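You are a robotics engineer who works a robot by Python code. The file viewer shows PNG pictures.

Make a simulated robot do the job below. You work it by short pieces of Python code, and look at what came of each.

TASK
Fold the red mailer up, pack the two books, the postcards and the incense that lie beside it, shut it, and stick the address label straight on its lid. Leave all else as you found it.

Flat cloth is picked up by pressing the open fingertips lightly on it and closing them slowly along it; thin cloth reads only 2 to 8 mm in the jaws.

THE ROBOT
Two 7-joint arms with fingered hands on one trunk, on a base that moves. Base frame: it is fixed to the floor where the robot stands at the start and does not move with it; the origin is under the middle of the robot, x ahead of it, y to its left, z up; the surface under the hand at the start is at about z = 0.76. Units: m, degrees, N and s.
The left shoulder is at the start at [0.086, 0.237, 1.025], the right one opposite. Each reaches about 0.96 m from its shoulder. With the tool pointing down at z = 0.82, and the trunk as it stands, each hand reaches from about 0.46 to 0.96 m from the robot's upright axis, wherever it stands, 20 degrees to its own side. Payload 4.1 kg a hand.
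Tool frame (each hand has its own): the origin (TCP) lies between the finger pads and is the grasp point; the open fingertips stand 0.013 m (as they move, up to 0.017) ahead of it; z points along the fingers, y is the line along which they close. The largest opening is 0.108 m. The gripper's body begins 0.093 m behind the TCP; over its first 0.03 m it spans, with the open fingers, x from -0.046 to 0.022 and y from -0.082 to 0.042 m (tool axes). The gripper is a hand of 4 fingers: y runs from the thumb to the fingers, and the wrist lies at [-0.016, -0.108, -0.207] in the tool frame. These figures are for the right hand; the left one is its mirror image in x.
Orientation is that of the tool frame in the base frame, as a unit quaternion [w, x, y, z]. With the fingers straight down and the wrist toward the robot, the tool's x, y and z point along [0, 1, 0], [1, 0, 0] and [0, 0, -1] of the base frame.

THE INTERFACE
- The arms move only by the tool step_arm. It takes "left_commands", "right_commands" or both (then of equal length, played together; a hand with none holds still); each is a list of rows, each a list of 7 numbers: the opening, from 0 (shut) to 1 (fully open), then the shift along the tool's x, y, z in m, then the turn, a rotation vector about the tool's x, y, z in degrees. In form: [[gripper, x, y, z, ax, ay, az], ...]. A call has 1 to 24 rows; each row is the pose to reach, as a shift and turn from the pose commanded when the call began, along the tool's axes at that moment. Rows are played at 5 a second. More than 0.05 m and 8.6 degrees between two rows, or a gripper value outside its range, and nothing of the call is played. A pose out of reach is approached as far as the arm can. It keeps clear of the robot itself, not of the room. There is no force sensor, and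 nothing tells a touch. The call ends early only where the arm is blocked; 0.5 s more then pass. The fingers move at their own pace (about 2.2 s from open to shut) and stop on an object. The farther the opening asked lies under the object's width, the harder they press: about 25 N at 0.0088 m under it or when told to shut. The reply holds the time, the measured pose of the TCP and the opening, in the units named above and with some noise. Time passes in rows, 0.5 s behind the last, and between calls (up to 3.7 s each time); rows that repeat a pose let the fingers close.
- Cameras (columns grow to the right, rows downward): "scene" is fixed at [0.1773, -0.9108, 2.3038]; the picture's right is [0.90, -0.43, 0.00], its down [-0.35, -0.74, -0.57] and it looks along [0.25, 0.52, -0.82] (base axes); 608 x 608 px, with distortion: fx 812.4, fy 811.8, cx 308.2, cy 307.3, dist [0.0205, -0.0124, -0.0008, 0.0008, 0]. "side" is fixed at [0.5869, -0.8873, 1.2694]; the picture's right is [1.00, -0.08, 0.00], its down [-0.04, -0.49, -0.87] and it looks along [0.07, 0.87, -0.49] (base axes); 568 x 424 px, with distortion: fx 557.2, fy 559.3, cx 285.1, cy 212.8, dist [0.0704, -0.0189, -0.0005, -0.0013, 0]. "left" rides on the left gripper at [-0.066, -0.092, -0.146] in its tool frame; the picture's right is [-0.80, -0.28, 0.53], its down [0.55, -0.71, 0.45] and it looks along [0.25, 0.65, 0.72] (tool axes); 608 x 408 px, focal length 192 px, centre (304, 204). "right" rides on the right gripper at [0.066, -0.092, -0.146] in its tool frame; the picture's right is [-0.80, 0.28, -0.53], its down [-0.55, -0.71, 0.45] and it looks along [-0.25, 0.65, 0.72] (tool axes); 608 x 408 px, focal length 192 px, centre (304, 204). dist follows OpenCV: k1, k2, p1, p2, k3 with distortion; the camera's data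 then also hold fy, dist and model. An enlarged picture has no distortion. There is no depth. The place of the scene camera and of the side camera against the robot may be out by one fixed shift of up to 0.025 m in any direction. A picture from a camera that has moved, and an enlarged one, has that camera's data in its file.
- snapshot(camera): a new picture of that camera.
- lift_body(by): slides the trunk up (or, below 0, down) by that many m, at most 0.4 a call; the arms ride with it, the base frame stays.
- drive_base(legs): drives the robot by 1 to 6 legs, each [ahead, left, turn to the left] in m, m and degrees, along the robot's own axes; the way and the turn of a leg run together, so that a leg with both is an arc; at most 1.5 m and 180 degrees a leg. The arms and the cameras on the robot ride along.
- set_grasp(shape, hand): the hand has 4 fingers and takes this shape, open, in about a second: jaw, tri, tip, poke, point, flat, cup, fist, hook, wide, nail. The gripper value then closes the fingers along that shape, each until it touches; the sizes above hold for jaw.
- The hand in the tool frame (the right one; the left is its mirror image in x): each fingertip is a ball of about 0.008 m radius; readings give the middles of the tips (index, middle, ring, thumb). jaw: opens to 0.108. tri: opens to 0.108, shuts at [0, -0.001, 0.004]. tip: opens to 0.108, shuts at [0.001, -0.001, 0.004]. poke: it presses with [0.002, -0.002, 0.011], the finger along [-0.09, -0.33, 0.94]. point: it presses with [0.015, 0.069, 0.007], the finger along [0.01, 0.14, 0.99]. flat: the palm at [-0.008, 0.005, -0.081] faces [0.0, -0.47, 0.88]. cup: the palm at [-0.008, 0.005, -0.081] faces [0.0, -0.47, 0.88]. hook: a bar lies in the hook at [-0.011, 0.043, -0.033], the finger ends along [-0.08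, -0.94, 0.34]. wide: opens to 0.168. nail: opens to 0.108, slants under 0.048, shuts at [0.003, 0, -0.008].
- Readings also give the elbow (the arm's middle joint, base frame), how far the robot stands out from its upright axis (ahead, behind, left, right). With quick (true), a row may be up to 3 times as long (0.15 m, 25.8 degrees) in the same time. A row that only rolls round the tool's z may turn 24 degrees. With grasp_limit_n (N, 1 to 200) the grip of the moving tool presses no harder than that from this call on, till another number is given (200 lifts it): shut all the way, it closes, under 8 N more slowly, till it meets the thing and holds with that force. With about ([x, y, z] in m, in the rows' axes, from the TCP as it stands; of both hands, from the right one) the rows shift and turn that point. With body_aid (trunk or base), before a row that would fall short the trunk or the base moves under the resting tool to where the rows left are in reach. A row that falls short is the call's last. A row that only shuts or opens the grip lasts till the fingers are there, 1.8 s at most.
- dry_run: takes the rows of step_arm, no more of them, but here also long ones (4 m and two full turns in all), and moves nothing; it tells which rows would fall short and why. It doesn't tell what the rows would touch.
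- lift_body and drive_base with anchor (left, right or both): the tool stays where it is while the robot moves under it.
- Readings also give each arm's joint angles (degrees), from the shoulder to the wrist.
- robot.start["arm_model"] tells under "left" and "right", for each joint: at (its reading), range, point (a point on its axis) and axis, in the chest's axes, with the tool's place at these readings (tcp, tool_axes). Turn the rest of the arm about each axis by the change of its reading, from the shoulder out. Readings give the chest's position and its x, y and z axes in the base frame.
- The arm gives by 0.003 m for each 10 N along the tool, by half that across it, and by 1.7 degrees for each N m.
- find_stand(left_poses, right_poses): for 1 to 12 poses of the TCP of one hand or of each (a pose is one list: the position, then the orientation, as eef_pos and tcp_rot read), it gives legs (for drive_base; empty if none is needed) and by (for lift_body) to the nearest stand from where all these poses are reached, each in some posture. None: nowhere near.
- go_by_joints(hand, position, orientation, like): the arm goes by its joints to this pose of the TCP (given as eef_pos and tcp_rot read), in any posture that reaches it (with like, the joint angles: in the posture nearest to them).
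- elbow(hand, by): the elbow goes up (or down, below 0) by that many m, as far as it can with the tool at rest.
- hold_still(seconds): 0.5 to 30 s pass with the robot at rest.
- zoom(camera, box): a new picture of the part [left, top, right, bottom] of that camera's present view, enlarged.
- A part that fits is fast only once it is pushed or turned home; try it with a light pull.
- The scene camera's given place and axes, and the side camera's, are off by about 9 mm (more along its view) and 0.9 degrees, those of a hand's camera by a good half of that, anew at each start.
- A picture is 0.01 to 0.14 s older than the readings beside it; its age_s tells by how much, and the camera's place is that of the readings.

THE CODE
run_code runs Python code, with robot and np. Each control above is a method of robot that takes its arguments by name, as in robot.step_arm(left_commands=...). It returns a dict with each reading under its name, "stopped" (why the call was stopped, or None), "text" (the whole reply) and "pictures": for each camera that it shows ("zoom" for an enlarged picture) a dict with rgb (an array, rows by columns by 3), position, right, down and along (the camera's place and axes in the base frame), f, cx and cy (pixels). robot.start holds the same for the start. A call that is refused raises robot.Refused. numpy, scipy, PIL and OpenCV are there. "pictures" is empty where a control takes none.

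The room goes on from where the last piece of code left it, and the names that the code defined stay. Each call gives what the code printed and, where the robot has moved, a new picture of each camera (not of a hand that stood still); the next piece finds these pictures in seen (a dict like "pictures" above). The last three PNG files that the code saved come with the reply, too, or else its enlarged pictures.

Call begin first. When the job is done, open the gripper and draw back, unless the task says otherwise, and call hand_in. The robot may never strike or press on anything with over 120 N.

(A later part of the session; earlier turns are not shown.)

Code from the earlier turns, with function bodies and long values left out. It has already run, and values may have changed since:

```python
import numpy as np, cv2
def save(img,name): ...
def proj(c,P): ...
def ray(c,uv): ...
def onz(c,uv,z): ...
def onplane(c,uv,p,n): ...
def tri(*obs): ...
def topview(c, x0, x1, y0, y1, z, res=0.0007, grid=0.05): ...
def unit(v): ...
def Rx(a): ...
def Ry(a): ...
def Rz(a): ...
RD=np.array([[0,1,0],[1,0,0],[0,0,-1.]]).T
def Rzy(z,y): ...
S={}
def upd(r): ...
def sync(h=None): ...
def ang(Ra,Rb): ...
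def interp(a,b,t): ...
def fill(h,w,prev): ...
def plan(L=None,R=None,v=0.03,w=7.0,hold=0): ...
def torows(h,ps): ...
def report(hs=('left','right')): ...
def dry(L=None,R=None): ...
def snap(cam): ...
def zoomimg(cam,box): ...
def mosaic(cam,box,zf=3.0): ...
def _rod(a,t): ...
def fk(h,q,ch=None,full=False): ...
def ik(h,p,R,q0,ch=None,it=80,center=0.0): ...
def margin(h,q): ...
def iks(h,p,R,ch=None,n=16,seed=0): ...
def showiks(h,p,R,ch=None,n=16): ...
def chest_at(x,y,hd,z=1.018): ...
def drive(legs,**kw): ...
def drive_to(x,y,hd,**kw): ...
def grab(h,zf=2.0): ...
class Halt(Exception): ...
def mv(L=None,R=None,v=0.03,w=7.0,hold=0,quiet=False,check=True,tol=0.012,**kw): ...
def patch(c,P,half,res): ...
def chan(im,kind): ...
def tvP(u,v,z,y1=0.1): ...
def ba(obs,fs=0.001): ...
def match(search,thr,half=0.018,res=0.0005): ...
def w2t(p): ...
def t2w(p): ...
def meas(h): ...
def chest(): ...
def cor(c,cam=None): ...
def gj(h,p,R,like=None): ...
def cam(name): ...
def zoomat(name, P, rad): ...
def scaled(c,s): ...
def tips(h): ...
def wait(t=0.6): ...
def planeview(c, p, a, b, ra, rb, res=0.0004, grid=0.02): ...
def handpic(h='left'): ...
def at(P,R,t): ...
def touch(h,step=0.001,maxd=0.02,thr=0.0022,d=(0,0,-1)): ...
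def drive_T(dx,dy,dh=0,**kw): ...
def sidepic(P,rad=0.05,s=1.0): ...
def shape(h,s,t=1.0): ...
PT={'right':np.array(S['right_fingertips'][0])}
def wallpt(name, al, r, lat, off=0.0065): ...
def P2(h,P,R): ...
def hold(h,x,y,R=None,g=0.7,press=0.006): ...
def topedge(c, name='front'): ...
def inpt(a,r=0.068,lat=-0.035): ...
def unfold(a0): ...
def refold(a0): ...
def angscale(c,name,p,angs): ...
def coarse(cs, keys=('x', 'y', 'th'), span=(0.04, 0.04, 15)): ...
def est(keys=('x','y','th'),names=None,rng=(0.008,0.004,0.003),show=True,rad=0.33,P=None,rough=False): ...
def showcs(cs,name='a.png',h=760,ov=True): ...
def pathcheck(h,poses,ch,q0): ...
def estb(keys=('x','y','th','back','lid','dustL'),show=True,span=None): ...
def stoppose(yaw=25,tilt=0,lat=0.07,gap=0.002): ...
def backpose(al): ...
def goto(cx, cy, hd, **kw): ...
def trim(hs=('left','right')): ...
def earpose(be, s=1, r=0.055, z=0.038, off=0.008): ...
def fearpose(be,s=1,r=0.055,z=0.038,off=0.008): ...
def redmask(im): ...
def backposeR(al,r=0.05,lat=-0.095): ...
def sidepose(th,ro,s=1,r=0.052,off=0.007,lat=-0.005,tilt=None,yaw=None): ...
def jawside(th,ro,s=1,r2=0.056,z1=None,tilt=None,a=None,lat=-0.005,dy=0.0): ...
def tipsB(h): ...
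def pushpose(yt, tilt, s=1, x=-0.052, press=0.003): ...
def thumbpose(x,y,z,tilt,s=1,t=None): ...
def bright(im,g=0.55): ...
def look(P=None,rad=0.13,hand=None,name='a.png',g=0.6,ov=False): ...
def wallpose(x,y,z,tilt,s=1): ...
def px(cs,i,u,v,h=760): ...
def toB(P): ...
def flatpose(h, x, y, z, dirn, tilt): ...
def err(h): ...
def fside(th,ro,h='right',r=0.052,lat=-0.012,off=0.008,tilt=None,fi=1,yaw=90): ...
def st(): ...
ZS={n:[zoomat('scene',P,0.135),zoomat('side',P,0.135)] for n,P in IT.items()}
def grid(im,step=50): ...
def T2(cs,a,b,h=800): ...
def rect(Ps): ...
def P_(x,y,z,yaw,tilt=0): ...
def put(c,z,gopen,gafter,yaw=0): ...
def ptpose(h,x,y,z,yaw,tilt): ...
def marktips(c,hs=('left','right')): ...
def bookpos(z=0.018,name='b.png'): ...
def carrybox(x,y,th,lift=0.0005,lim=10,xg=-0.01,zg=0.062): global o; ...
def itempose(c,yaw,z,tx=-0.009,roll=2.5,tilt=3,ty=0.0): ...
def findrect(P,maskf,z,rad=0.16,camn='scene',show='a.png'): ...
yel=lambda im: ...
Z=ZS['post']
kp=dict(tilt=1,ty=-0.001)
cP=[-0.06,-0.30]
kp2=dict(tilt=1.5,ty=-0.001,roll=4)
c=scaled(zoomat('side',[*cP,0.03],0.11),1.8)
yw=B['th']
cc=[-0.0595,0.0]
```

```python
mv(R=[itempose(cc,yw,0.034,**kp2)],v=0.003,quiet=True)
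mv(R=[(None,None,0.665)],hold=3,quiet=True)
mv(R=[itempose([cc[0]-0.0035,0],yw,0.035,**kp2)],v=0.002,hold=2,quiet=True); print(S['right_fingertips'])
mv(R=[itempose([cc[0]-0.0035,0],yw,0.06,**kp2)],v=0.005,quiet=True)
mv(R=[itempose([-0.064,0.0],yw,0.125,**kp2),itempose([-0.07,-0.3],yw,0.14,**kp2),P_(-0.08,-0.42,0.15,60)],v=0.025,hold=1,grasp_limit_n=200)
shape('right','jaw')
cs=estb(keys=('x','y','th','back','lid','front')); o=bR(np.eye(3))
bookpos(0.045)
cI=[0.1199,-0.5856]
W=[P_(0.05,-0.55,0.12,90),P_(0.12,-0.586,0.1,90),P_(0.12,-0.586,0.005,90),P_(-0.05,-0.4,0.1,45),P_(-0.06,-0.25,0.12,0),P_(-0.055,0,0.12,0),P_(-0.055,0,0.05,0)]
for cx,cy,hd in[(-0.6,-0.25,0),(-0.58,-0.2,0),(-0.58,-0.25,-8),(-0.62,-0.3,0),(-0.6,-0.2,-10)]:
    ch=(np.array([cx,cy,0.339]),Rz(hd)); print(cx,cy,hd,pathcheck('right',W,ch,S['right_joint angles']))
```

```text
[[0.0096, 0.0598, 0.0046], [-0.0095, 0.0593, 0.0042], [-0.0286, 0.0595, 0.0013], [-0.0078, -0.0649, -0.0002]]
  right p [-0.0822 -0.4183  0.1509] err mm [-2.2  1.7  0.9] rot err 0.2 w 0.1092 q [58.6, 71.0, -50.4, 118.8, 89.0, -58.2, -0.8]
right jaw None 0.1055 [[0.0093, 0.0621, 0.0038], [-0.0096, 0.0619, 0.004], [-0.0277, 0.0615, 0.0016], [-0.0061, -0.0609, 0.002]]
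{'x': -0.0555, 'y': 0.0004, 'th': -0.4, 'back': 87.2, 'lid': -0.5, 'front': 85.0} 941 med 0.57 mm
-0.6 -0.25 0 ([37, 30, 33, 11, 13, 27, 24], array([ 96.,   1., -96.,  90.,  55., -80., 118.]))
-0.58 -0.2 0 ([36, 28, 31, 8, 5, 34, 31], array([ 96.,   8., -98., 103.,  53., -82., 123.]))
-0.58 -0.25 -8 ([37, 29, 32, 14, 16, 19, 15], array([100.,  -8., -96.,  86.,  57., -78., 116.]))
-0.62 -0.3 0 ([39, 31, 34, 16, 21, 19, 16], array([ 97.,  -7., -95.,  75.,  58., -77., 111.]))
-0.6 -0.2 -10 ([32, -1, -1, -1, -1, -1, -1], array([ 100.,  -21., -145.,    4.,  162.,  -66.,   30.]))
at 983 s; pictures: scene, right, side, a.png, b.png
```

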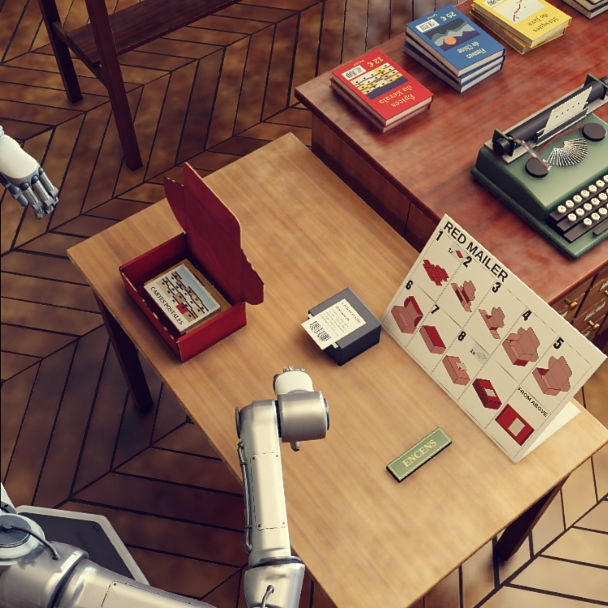

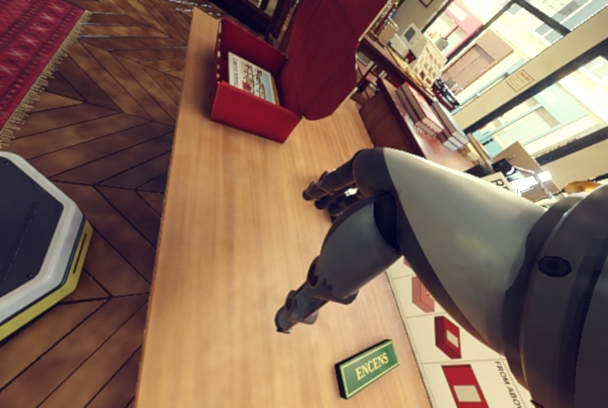

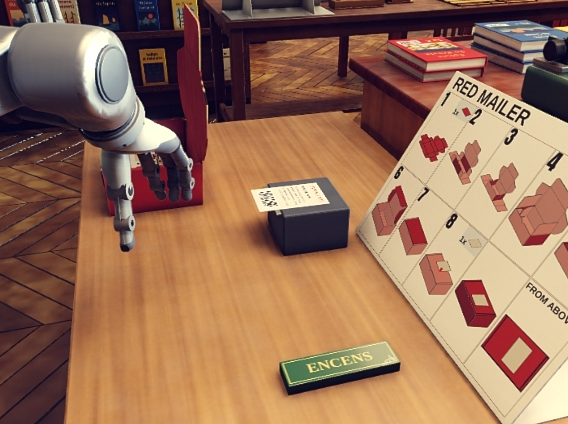

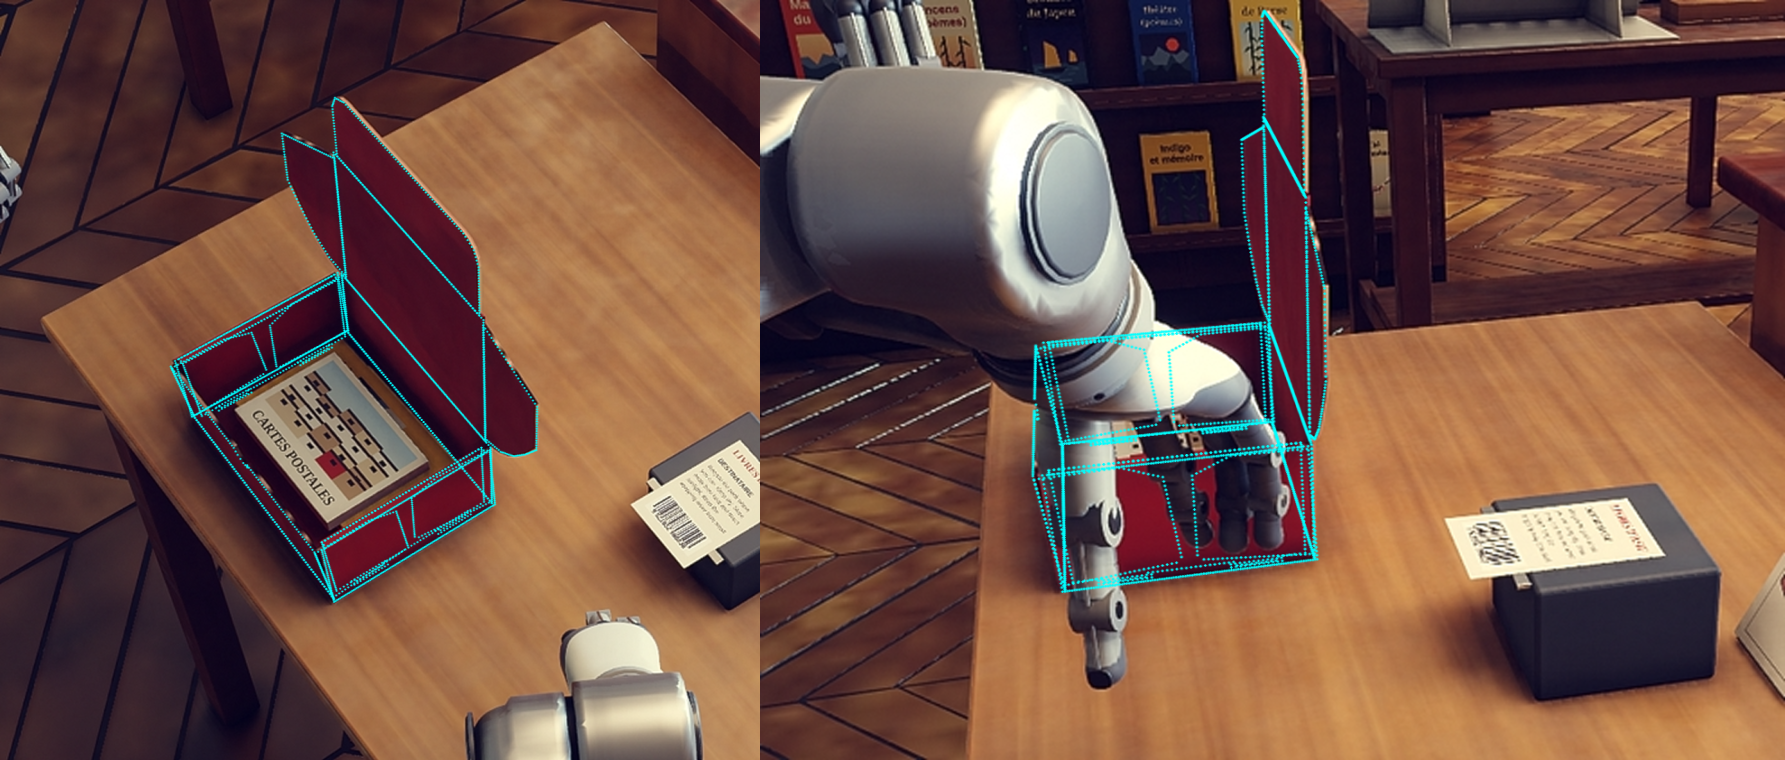

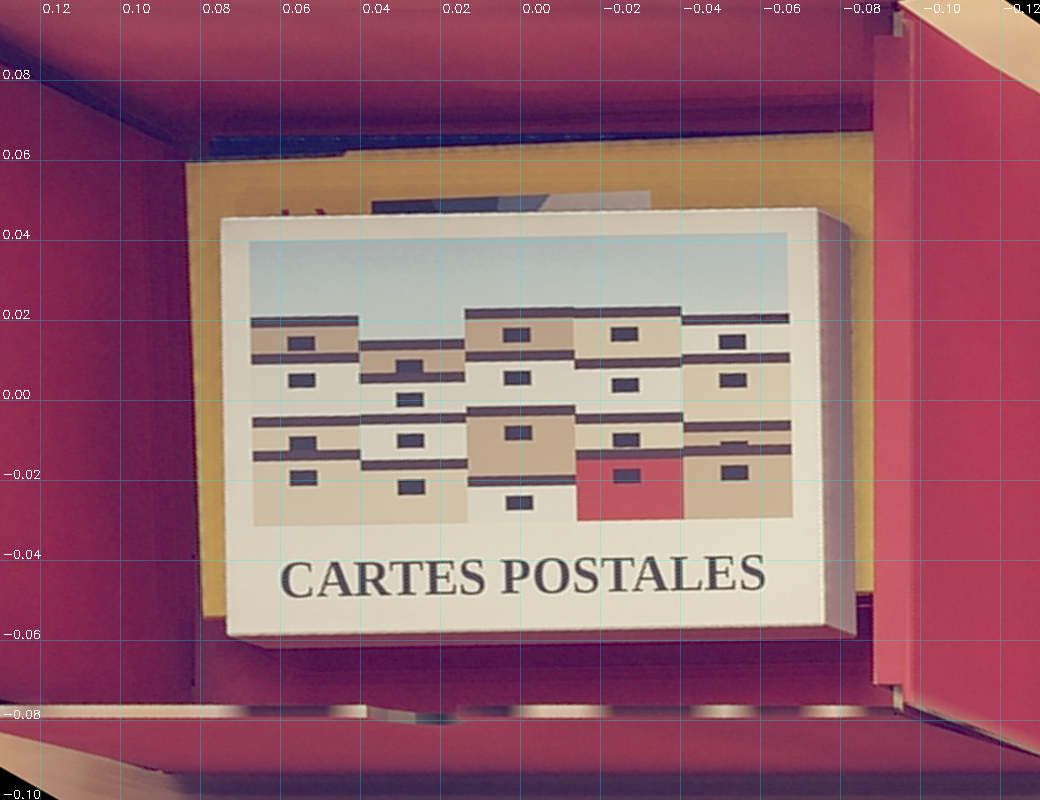

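```python
goto(-0.62,-0.29,0)
ki=dict(tilt=0,ty=0.0,roll=3)
mv(R=[(*itempose([0.05,-0.56],90,0.12,**ki),0.58),itempose(cI,90,0.08,**ki),itempose(cI,90,0.03,**ki)],hold=1,quiet=True); print(err('right'))
zb=err('right')[2]/1000
mv(R=[itempose(cI,90,0.009-zb,**ki)],v=0.004,hold=2,quiet=True); print(err('right'),tips('right'))
mv(R=[(None,None,0.2)],hold=6,quiet=True,grasp_limit_n=10); print(err('right'),tips('right')[:,2],S['right_fingertips'])
mv(R=[itempose(cI,90,0.03,**ki)],v=0.005,hold=2); print(S['right_fingertips'])
showcs([scaled(zoomat('side',[*cI,0.03],0.13),1.5),scaled(cam('right'),1.5)],ov=False,h=640)
```

```text
None [-0.1287, -0.2688, 11.7]
chest [-0.6268 -0.2949  0.3468]
[ 0.8  2.6 -1.6]
[-1.4 -0.6  0. ] [[ 0.1009 -0.5474  0.0063]
 [ 0.1194 -0.5479  0.0059]
 [ 0.1375 -0.5457  0.0089]
 [ 0.1131 -0.6248  0.0081]]
[-1.5 -0.1 -0.1] [0.0076 0.0054 0.0091 0.0082] [[0.008, 0.0246, 0.0038], [-0.0094, 0.0235, 0.005], [-0.028, 0.0244, 0.0003], [-0.002, -0.0266, 0.0028]]
  right p [ 0.11   -0.5843  0.0306] err mm [-0.9  1.3  0.1] rot err 0.4 w 0.0334 q [65.7, 42.1, -47.6, 50.0, 105.3, -85.4, -74.1]
[[0.0099, 0.0241, 0.005], [-0.0094, 0.0235, 0.005], [-0.028, 0.0244, 0.0003], [-0.002, -0.0266, 0.0028]]
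at 996 s; pictures: scene, right, left, side, a.png
```

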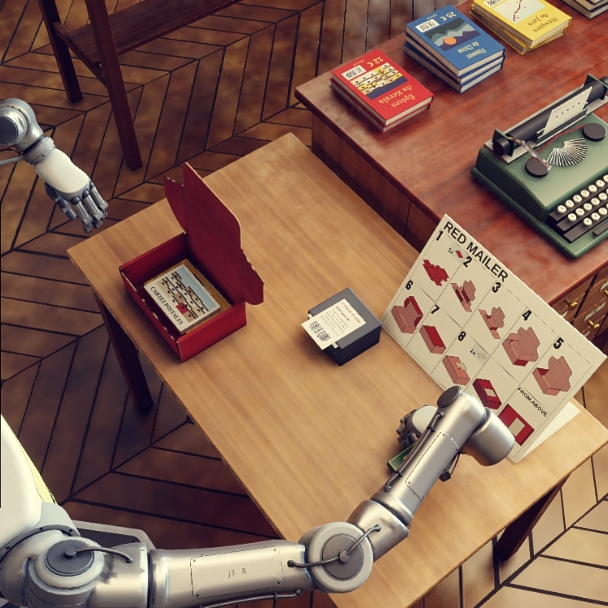

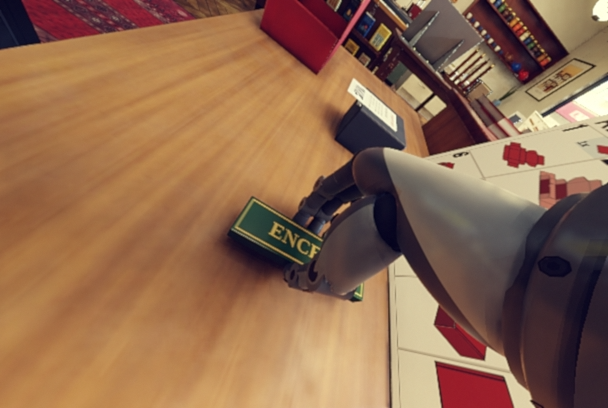

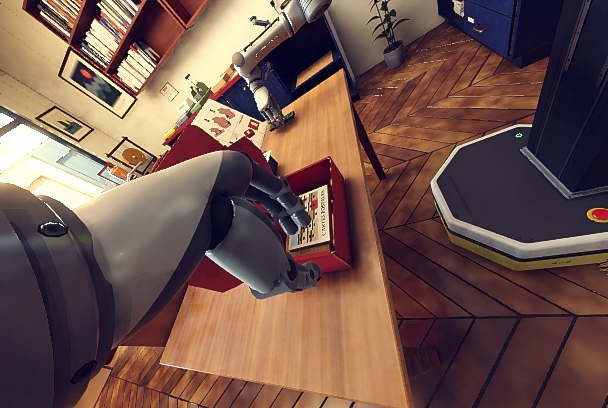

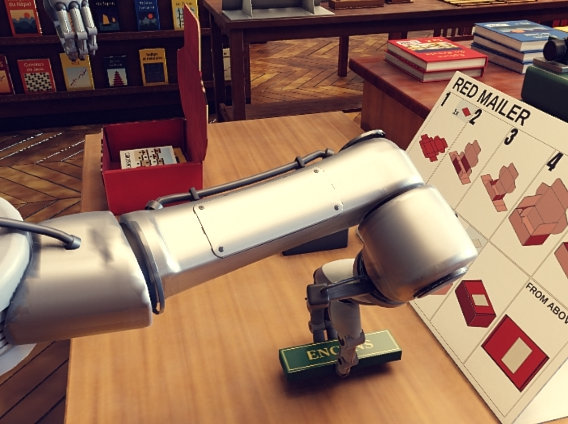

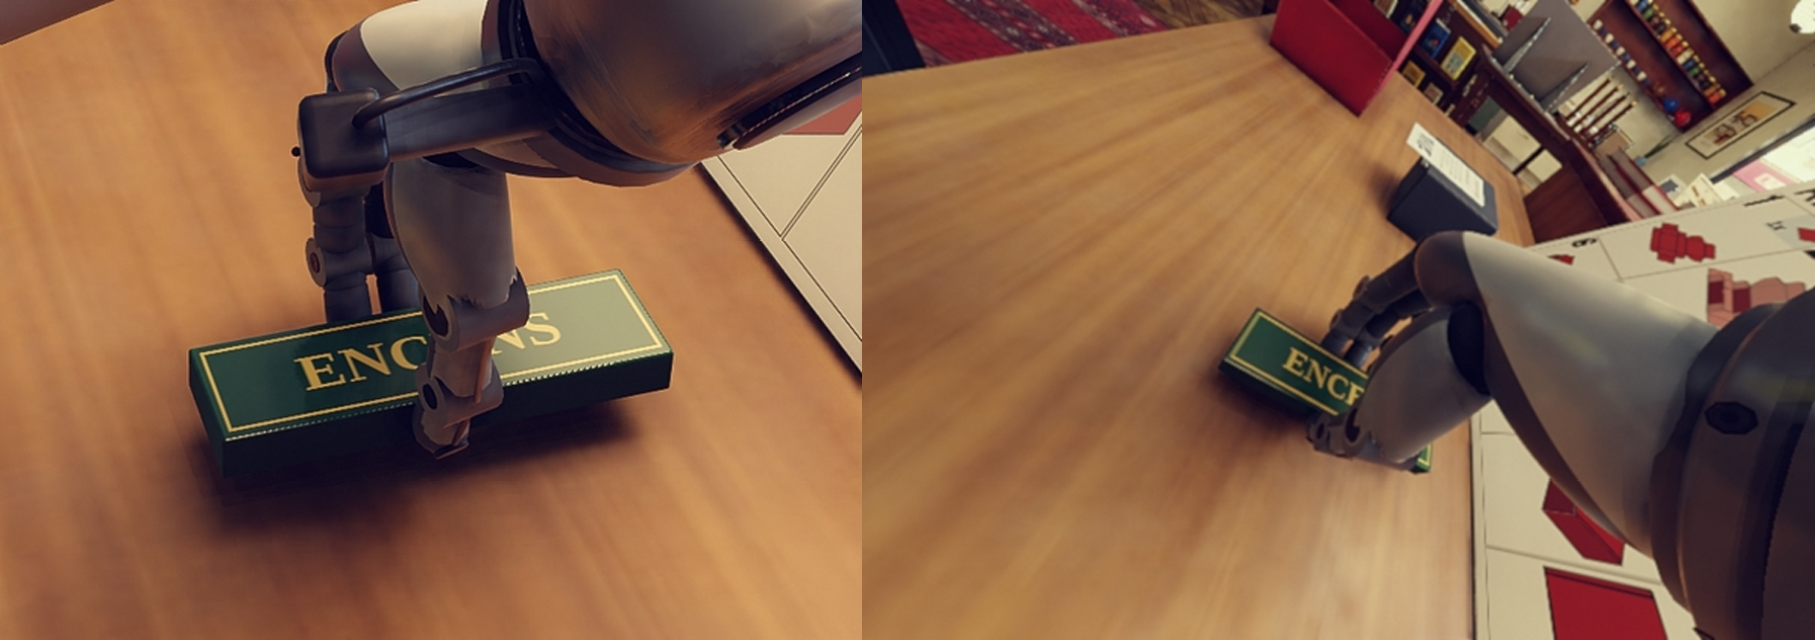

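```python
yw=B['th']; cc=[-0.052,0.0]
mv(L=[(np.array([-0.24,0.24,0.24]),)],R=[itempose([0.0,-0.48],55,0.03,**ki),itempose([-0.03,-0.38],25,0.03,**ki),itempose([-0.05,-0.24],yw,0.035,**ki),itempose([-0.05,-0.2],yw,0.11,**ki),itempose(cc,yw,0.11,**ki)],v=0.025,hold=1,quiet=True); print(S['right_fingertips'])
for z in (0.07,0.058,0.054,0.051,0.049):
    mv(R=[itempose(cc,yw,z,**ki)],v=0.006,hold=1,quiet=True); t=np.array(S['right_fingertips']); print(z,err('right'),t[:,1],t[:,2])
    if z==0.07: e0=err('right')[2]
    if t[1,1]-t[3,1]<0.044 or err('right')[2]>e0+2: print('slip/contact'); break
cs=look(P=bp(0,0,0.05),rad=0.17,g=0.7,ov=False)
```

```text
[[0.0092, 0.0239, 0.0046], [-0.0094, 0.0235, 0.005], [-0.0287, 0.0237, -0.0004], [-0.002, -0.0266, 0.0028]]
0.07 [-0.1  1.2 -0.4] [ 0.0239  0.0235  0.0237 -0.0266] [ 0.0046  0.005  -0.0004  0.0028]
0.058 [ 0.4  0.8 -1.5] [ 0.0239  0.0235  0.0237 -0.0266] [ 0.0046  0.005  -0.0004  0.0028]
0.054 [0.7 1.6 0. ] [ 0.0242  0.0235  0.0244 -0.0266] [0.0052 0.005  0.     0.0028]
0.051 [-0.2  1.8  2. ] [ 0.0245  0.0234  0.0244 -0.0266] [0.004  0.004  0.     0.0028]
slip/contact
at 1008 s; pictures: scene, right, left, side, a.png
```

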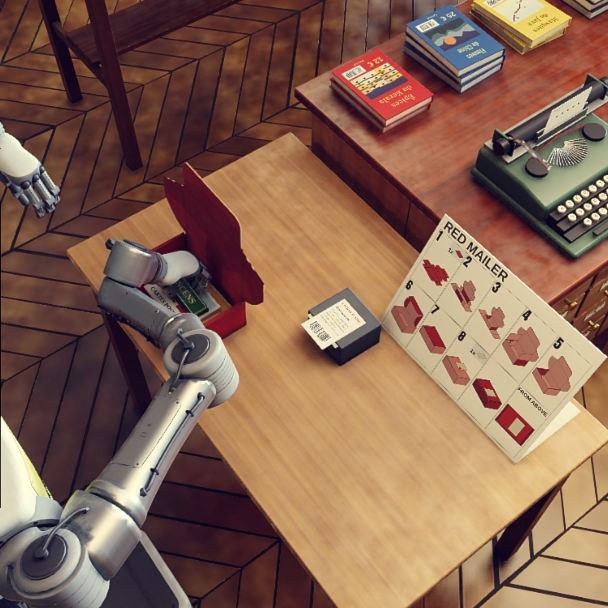

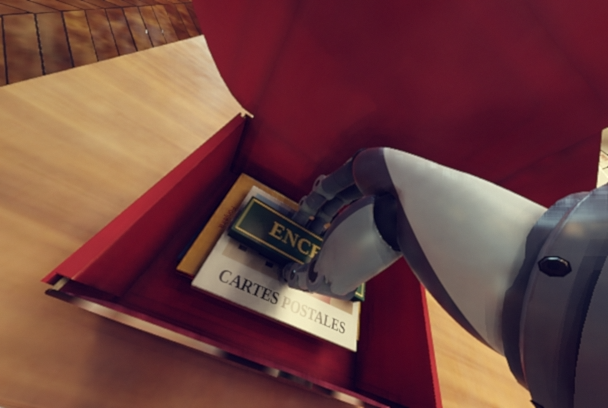

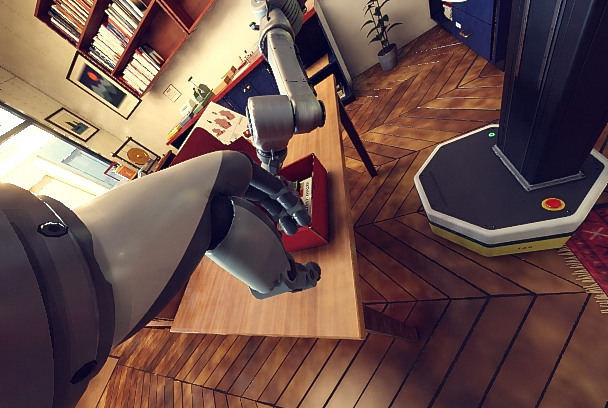

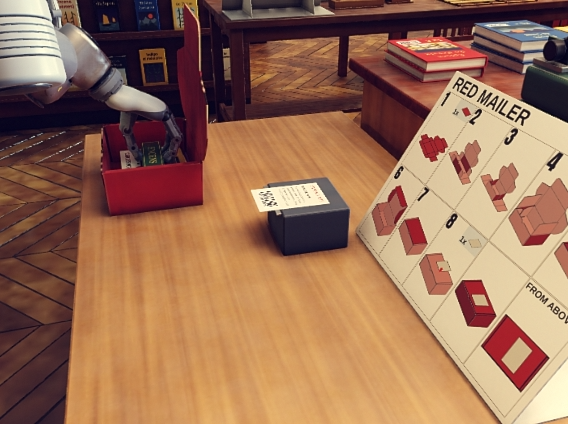

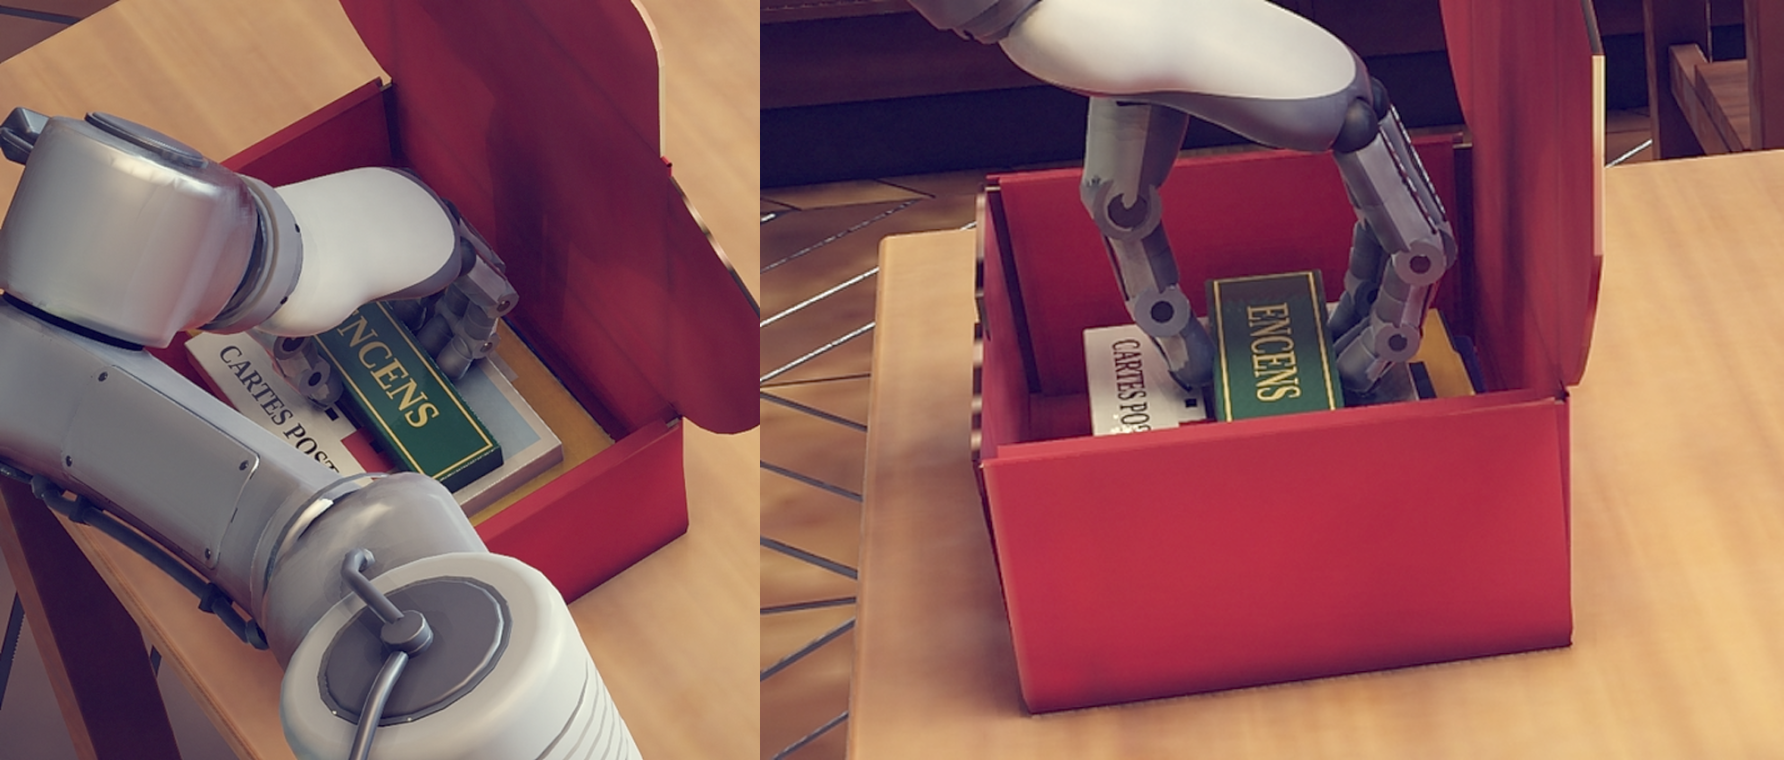

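```python
mv(R=[(None,None,0.55)],hold=4,quiet=True,grasp_limit_n=200)
mv(R=[itempose(cc,yw,0.075,**ki)],v=0.006,quiet=True)
mv(R=[itempose(cc,yw,0.13,**ki),itempose([-0.06,-0.2],yw,0.14,**ki),P_(-0.1,-0.36,0.2,60)],v=0.025,hold=1)
cs=estb(keys=('x','y','th','back','lid','front','dustL','dustR','tuck'),show=False); o=bR(np.eye(3))
c=zoomat('scene',[0.33,-0.5,0.12],0.2); save(scaled(c,1.7)['rgb'],'a.png')
c=scaled(zoomat('scene',bp(0.03,0,0.14),0.22),1.6); d=dict(c); d['rgb']=bright(c['rgb']); 
c2=scaled(zoomat('right',bp(0.08,0,0.18),0.25),2.2); d2=dict(c2); d2['rgb']=bright(c2['rgb']); showcs([d,d2],'b.png',h=900)
```

```text
right p [-0.1004 -0.3583  0.1999] err mm [-0.4  1.7 -0.1] rot err 0.3 w 0.0592 q [102.2, 65.0, -101.7, 133.7, 68.7, -34.3, 42.4]
{'x': -0.0553, 'y': 0.0002, 'th': -0.3, 'back': 87.4, 'lid': -0.8, 'front': 84.6, 'dustL': 6.6, 'dustR': 0.7, 'tuck': 0.4} 954 med 0.57 mm
at 1017 s; pictures: scene, right, side, a.png
```

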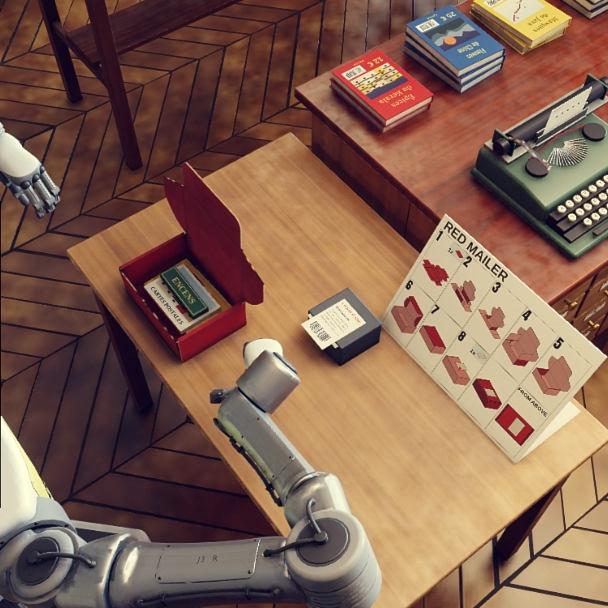

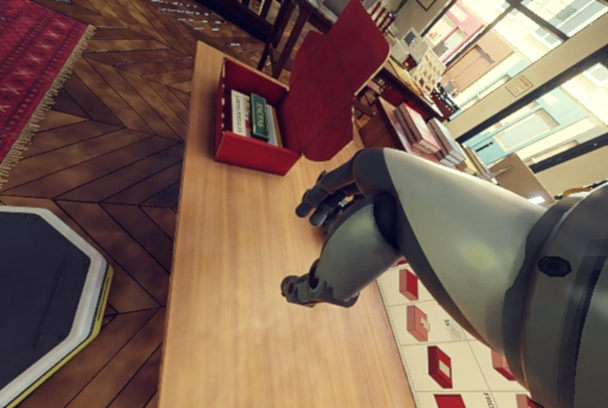

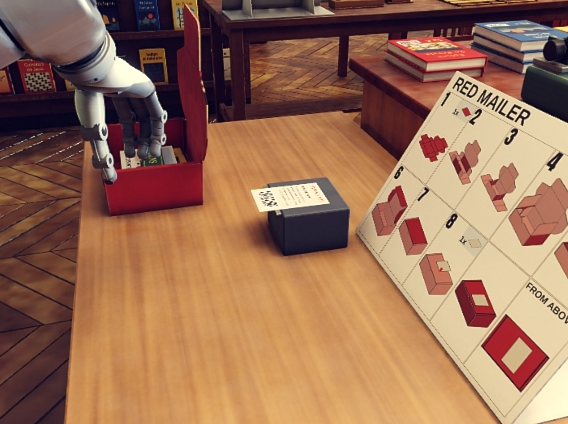

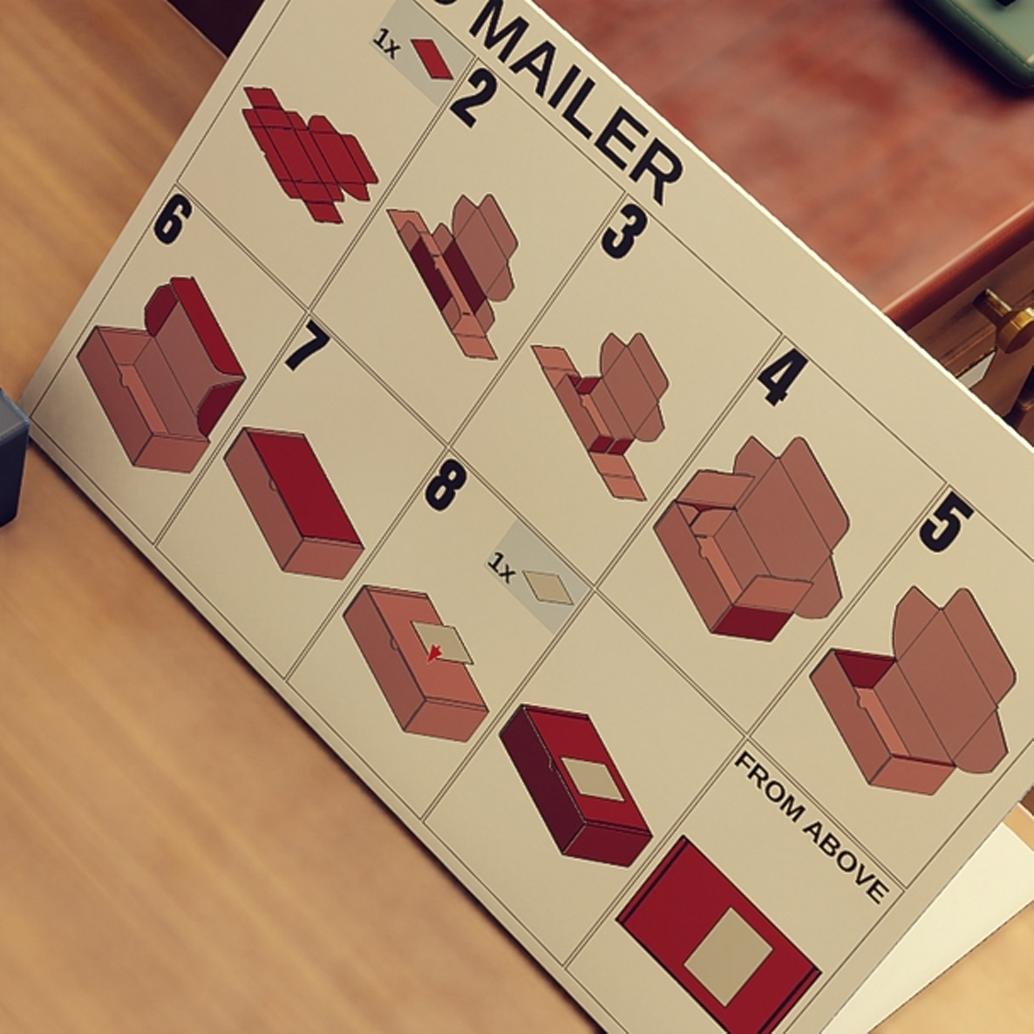

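```python
PB={h:PT['point_'+h]-0.0065*unit([0,0.14,0.99]) for h in('left','right')}
def bb(**k): b=dict(B); b.update(k); return b
def ball(h,P,yaw,tilt,roll=0):
    R=bR(Rz(yaw)@Ry(-tilt)@RD@Ry(roll)); return (at(P,R,PB[h]),R)
def dustpose(h,phi,s=0.10,d=0.055,lid=None,yaw=None,tilt=25,off=0.0095):
    sg=1 if h=='left' else -1; n='dustL' if sg>0 else 'dustR'
    b=bb(**{n:phi}); 
    if lid is not None: b['lid']=lid
    yaw=np.interp(phi,[0,60],[78,75]) if yaw is None else yaw
    return ball(h,pp(n,[0.1645+s,sg*(0.110+d),-off],b),-sg*yaw,tilt)
def backlid(h,y,s=0.10,gap=0.0,yaw=20,tilt=35):
    sg=1 if h=='left' else -1
    return ball(h,pp('lid',[0.1645+s,y,0.0095+gap]),-sg*yaw,tilt)
def tuckpose(h,phi,y=-0.03,d=0.055,lid=None,yaw=80,tilt=10,off=0.0095):
    sg=1 if h=='left' else -1; b=bb(tuck=phi)
    if lid is not None: b['lid']=lid
    return ball(h,pp('tuck',[0.324+d,y,-off],b),-sg*yaw,tilt)
qR=[62,50,-55,90,100,-70,-40]; qL=qR
for cx,cz in[(-0.68,0.339),(-0.72,0.339),(-0.72,0.42),(-0.68,0.45)]:
    ch=(np.array([cx,0,cz]),Rz(0))
    print(cx,cz,'dust',pathcheck('right',[dustpose('right',f) for f in(-10,30,60,100)]+[dustpose('right',96,0.12,0.04,l,tilt=40) for l in(0,30,60)],ch,qR),
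      'tuck',pathcheck('right',[tuckpose('right',f) for f in(-10,45,90)],ch,qR),
      'back',pathcheck('left',[backlid('left',0.0,0.1,0.05),backlid('left',-0.07),backlid('left',0.03,0.12,tilt=55,yaw=30)],ch,qL))
```

```text
-0.68 0.339 dust ([39, 43, 47, 43, 48, 38, 35], array([ 20.,  39.,  -8., 108., 103., -62., -49.])) tuck ([39, 43, 47], array([ 71.,  51., -45.,  96., 105., -67., -24.])) back ([17, 31, 35], array([ 29.,  35., -42., 108., -24., -26.,  67.]))
-0.72 0.339 dust ([35, 40, 45, 48, 45, 46, 44], array([ 25.,  37.,  -9., 100., 103., -64., -52.])) tuck ([35, 40, 44], array([ 73.,  47., -45.,  85., 106., -70., -30.])) back ([23, 37, 43], array([ 32.,  33., -41., 101., -22., -22.,  66.]))
-0.72 0.42 dust ([36, 41, 46, 50, 45, 48, 49], array([ 23.,  32.,  -9.,  92., 103., -65., -63.])) tuck ([40, 45, 48], array([ 66.,  45., -45.,  86., 101., -66., -33.])) back ([31, 44, 47], array([ 25.,  24., -36.,  90., -36., -10.,  69.]))
-0.68 0.45 dust ([40, 45, 49, 48, 47, 47, 47], array([ 16.,  32., -10.,  96., 102., -64., -65.])) tuck ([45, 49, 47], array([ 60.,  48., -46.,  97.,  98., -62., -29.])) back ([28, 41, 45], array([ 18.,  23., -34.,  93., -43.,  -8.,  71.]))
at 1017 s; pictures: none, as the robot has not moved
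```

```python
mv(R=[P_(-0.14,-0.45,0.2,70)],L=[(np.array([-0.22,0.05,0.26]),Rz(-50)@Ry(-15)@RD)],quiet=True)
goto(-0.71,0.0,0)
upd(robot.lift_body(by=0.04)); wait(1); trim()
shape('left','point',0); shape('right','point')
p,R=dustpose('right',-12)
mv(R=[(p+[-0.03,-0.08,0.03],R),(p+[0.0,-0.06,0.0],R),(p,R)],L=[backlid('left',0.05,0.12,0.1,yaw=35,tilt=20),backlid('left',-0.065,0.10,0.03,tilt=25),backlid('left',-0.065,0.10,0.002,tilt=25)],v=0.02,hold=2)
cs=look(P=bp(0.05,-0.08,0.16),rad=0.17,g=0.7,ov=False)
```

```text
None [-0.2707, -0.0067, 11.6]
chest [-0.7074 -0.0015  0.3678]
left point None 0.0002 [[-0.0156, 0.0683, -0.0006], [0.0106, -0.0079, -0.055], [0.027, -0.0099, -0.0647], [-0.0107, 0.0369, -0.0302]]
right point None 0.0 [[0.0154, 0.0665, 0.0005], [-0.0106, -0.0067, -0.0601], [-0.027, -0.011, -0.0692], [0.0106, 0.0347, -0.0293]]
DRY (rows from 0 of 30): left hand would fall short: row 14, 15, 16, 17, 18, 19, 20, 21, 22, 23, 24 (row 14: joint 1, 2 at its end (1 is at the shoulder); short by 0.012 m and 1.0 degrees; another posture of the arm reaches the last pose; with body_aid the robot looks for a place from which the rows are in reach)
left fingertips at the last pose, as now bent (base frame): [[0.442, 0.085, 0.951], [0.354, 0.128, 0.975], [0.353, 0.144, 0.98], [0.401, 0.097, 0.963]]
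right fingertips at the last pose, as now bent (base frame): [[0.536, -0.066, 0.946], [0.561, -0.159, 0.969], [0.577, -0.166, 0.975], [0.54, -0.108, 0.958]]
Traceback (most recent call last):
  File "code155", line 6, in <module>
    mv(R=[(p+[-0.03,-0.08,0.03],R),(p+[0.0,-0.06,0.0],R),(p,R)],L=[backlid('left',0.05,0.12,0.1,yaw=35,tilt=20),backlid('left',-0.065,0.10,0.03,tilt=25),backlid('left',-0.065,0.10,0.002,tilt=25)],v=0.02,hold=2)
    ~~^^^^^^^^^^^^^^^^^^^^^^^^^^^^^^^^^^^^^^^^^^^^^^^^^^^^^^^^^^^^^^^^^^^^^^^^^^^^^^^^^^^^^^^^^^^^^^^^^^^^^^^^^^^^^^^^^^^^^^^^^^^^^^^^^^^^^^^^^^^^^^^^^^^^^^^^^^^^^^^^^^^^^^^^^^^^^^^^^^^^^^^^^^^^^^^^^^^^^^^^^^^^
Halt: dry run
at 1033 s; pictures: scene, right, left, side
```

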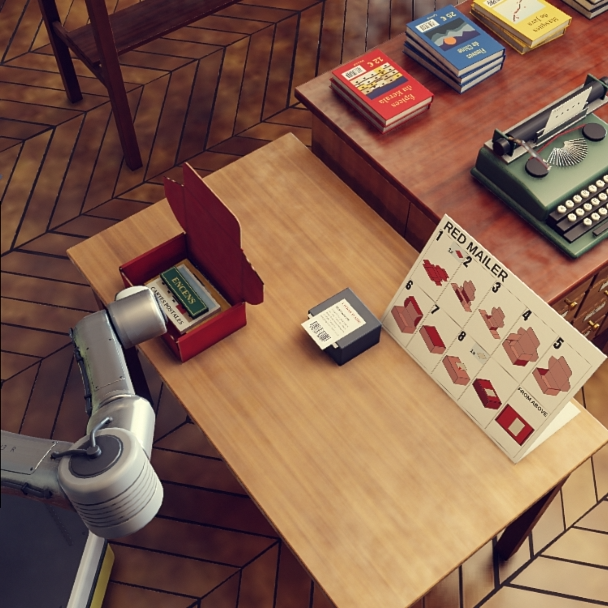

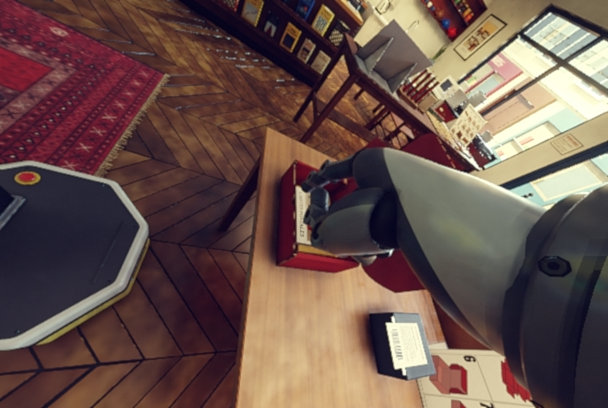

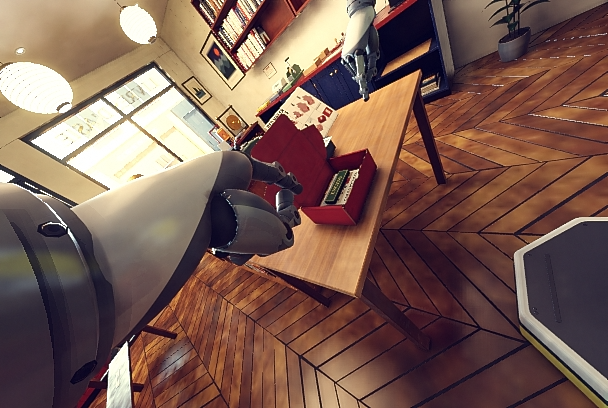

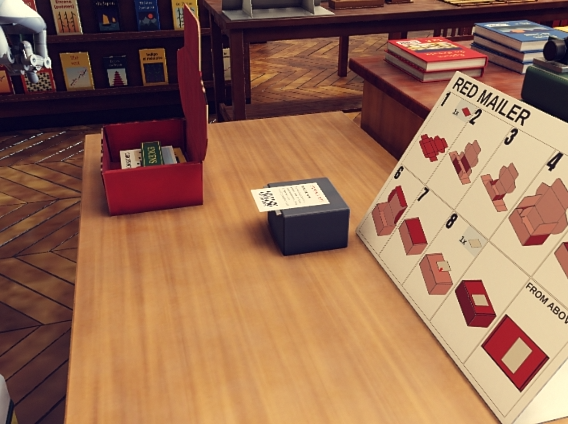

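```python
report(); print(w2t(S['left_elbow']),w2t(S['right_elbow']),chest()[0])
pl,Rl=np.array([-0.2,0.22,0.28]),Rz(-45)@Ry(-10)@RD
showiks('left',pl,Rl)
```

```text
left p [-0.3051  0.3392  0.2995] err mm [0. 0. 0.] rot err 0.0 w 0.1039 q [-25.4, 80.4, 45.7, 144.2, 107.9, -55.8, -6.8]
  right p [-0.2284 -0.159   0.2404] err mm [-0.1  2.  -0.3] rot err 0.0 w 0.0 q [106.2, 81.5, -106.5, 140.9, 91.2, -29.9, 8.3]
[-0.7092  0.616   0.37  ] [-0.4484 -0.5351  0.5733] [-0.7058 -0.0012  0.4071]
left [-37. 134.  20. 126.  -8.   5. 115.] margin 13 elbow [-0.52  0.52  0.63]
left [-35. 134.  19. 134.  30.  -2.  78.] margin 10 elbow [-0.52  0.52  0.63]
left [ 134.   -3.  138.  121.  -73.  -93. -129.] margin 9 elbow [-0.34  0.05  0.63]
left [ 30.  47.   1. 142.  72. -94.  18.] margin 2 elbow [-0.44  0.5   0.2 ]
at 1033 s; pictures: none, as the robot has not moved
```

```python
pl,Rl=np.array([-0.12,0.40,0.28]),Rz(-65)@Ry(-10)@RD
mv(L=[(pl,Rl)],R=[(np.array([-0.1,-0.3,0.24]),Rz(75)@Ry(-20)@RD)])
o_=showiks('left',pl,Rl); print(w2t(S['left_elbow']),w2t(S['right_elbow']))
```

```text
left p [-0.1181  0.3972  0.2807] err mm [ 1.9 -2.8  0.7] rot err 0.3 w 0.1039 q [35.3, 80.2, -14.0, 102.2, 117.3, -71.9, -38.5]
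  right p [-0.0987 -0.2994  0.2394] err mm [ 1.3  0.6 -0.6] rot err 0.3 w 0.0 q [75.3, 84.2, -75.1, 99.4, 150.6, -48.3, -68.2]
left [ 54.  90. -58.  84. -38.  62. 108.] margin 53 elbow [-0.49  0.59  0.46]
left [ 34.  78. -11. 101. 115. -74. -38.] margin 41 elbow [-0.49  0.59  0.37]
left [ 116.   24.  134.   79.  -88. -103. -133.] margin 12 elbow [-0.27  0.25  0.59]
left [-53. 137.  18.  87.  15.  52.  71.] margin 10 elbow [-0.48  0.52  0.6 ]
left [121.  26. 138. 103.  83.  97.  25.] margin 9 elbow [-0.28  0.25  0.62]
[-0.5128  0.5975  0.3901] [-0.4645 -0.5752  0.4897]
at 1035 s; pictures: scene, right, left, side
```

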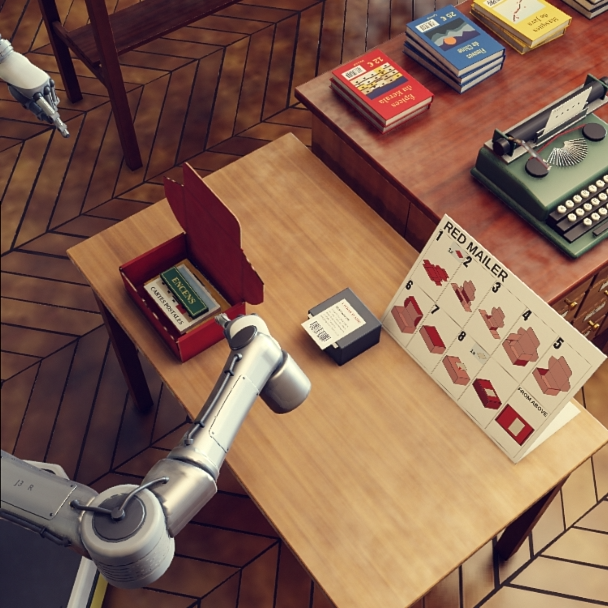

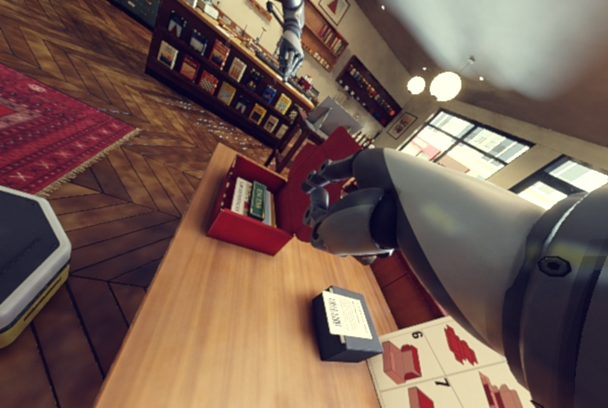

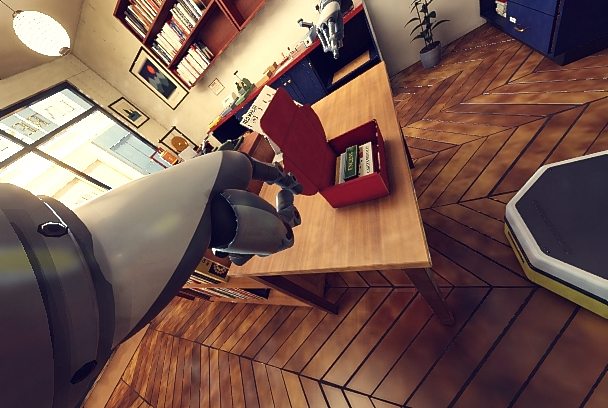

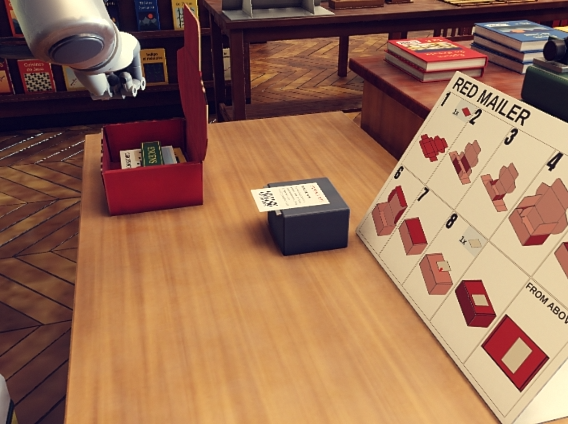

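```python
p,R=dustpose('right',-14)
mv(R=[(p+[-0.05,-0.09,0.03],R),(p+[0.005,-0.07,0.0],R),(p+[0.003,-0.03,0.0],R),(p,R)],L=[backlid('left',0.12,0.13,0.10,yaw=55,tilt=12),backlid('left',0.0,0.11,0.06,yaw=35,tilt=18),backlid('left',-0.065,0.10,0.025,yaw=22,tilt=22),backlid('left',-0.065,0.10,0.002,yaw=22,tilt=22)],v=0.02,hold=2)
cs=look(P=bp(0.05,-0.08,0.16),rad=0.17,g=0.7,ov=False)
```

```text
left p [-0.0245 -0.0316  0.1563] err mm [ 0.7 -2.7  2.3] rot err 0.3 w 0.1039 q [44.0, 21.3, -48.5, 108.2, 6.4, -71.4, 48.8]
  right p [ 0.0602 -0.2212  0.1477] err mm [ 0.5 -0.4 -1.3] rot err 0.4 w 0.0 q [53.2, 31.7, -7.0, 60.2, 91.8, -85.5, -63.4]
at 1044 s; pictures: scene, right, left, side, a.png
```

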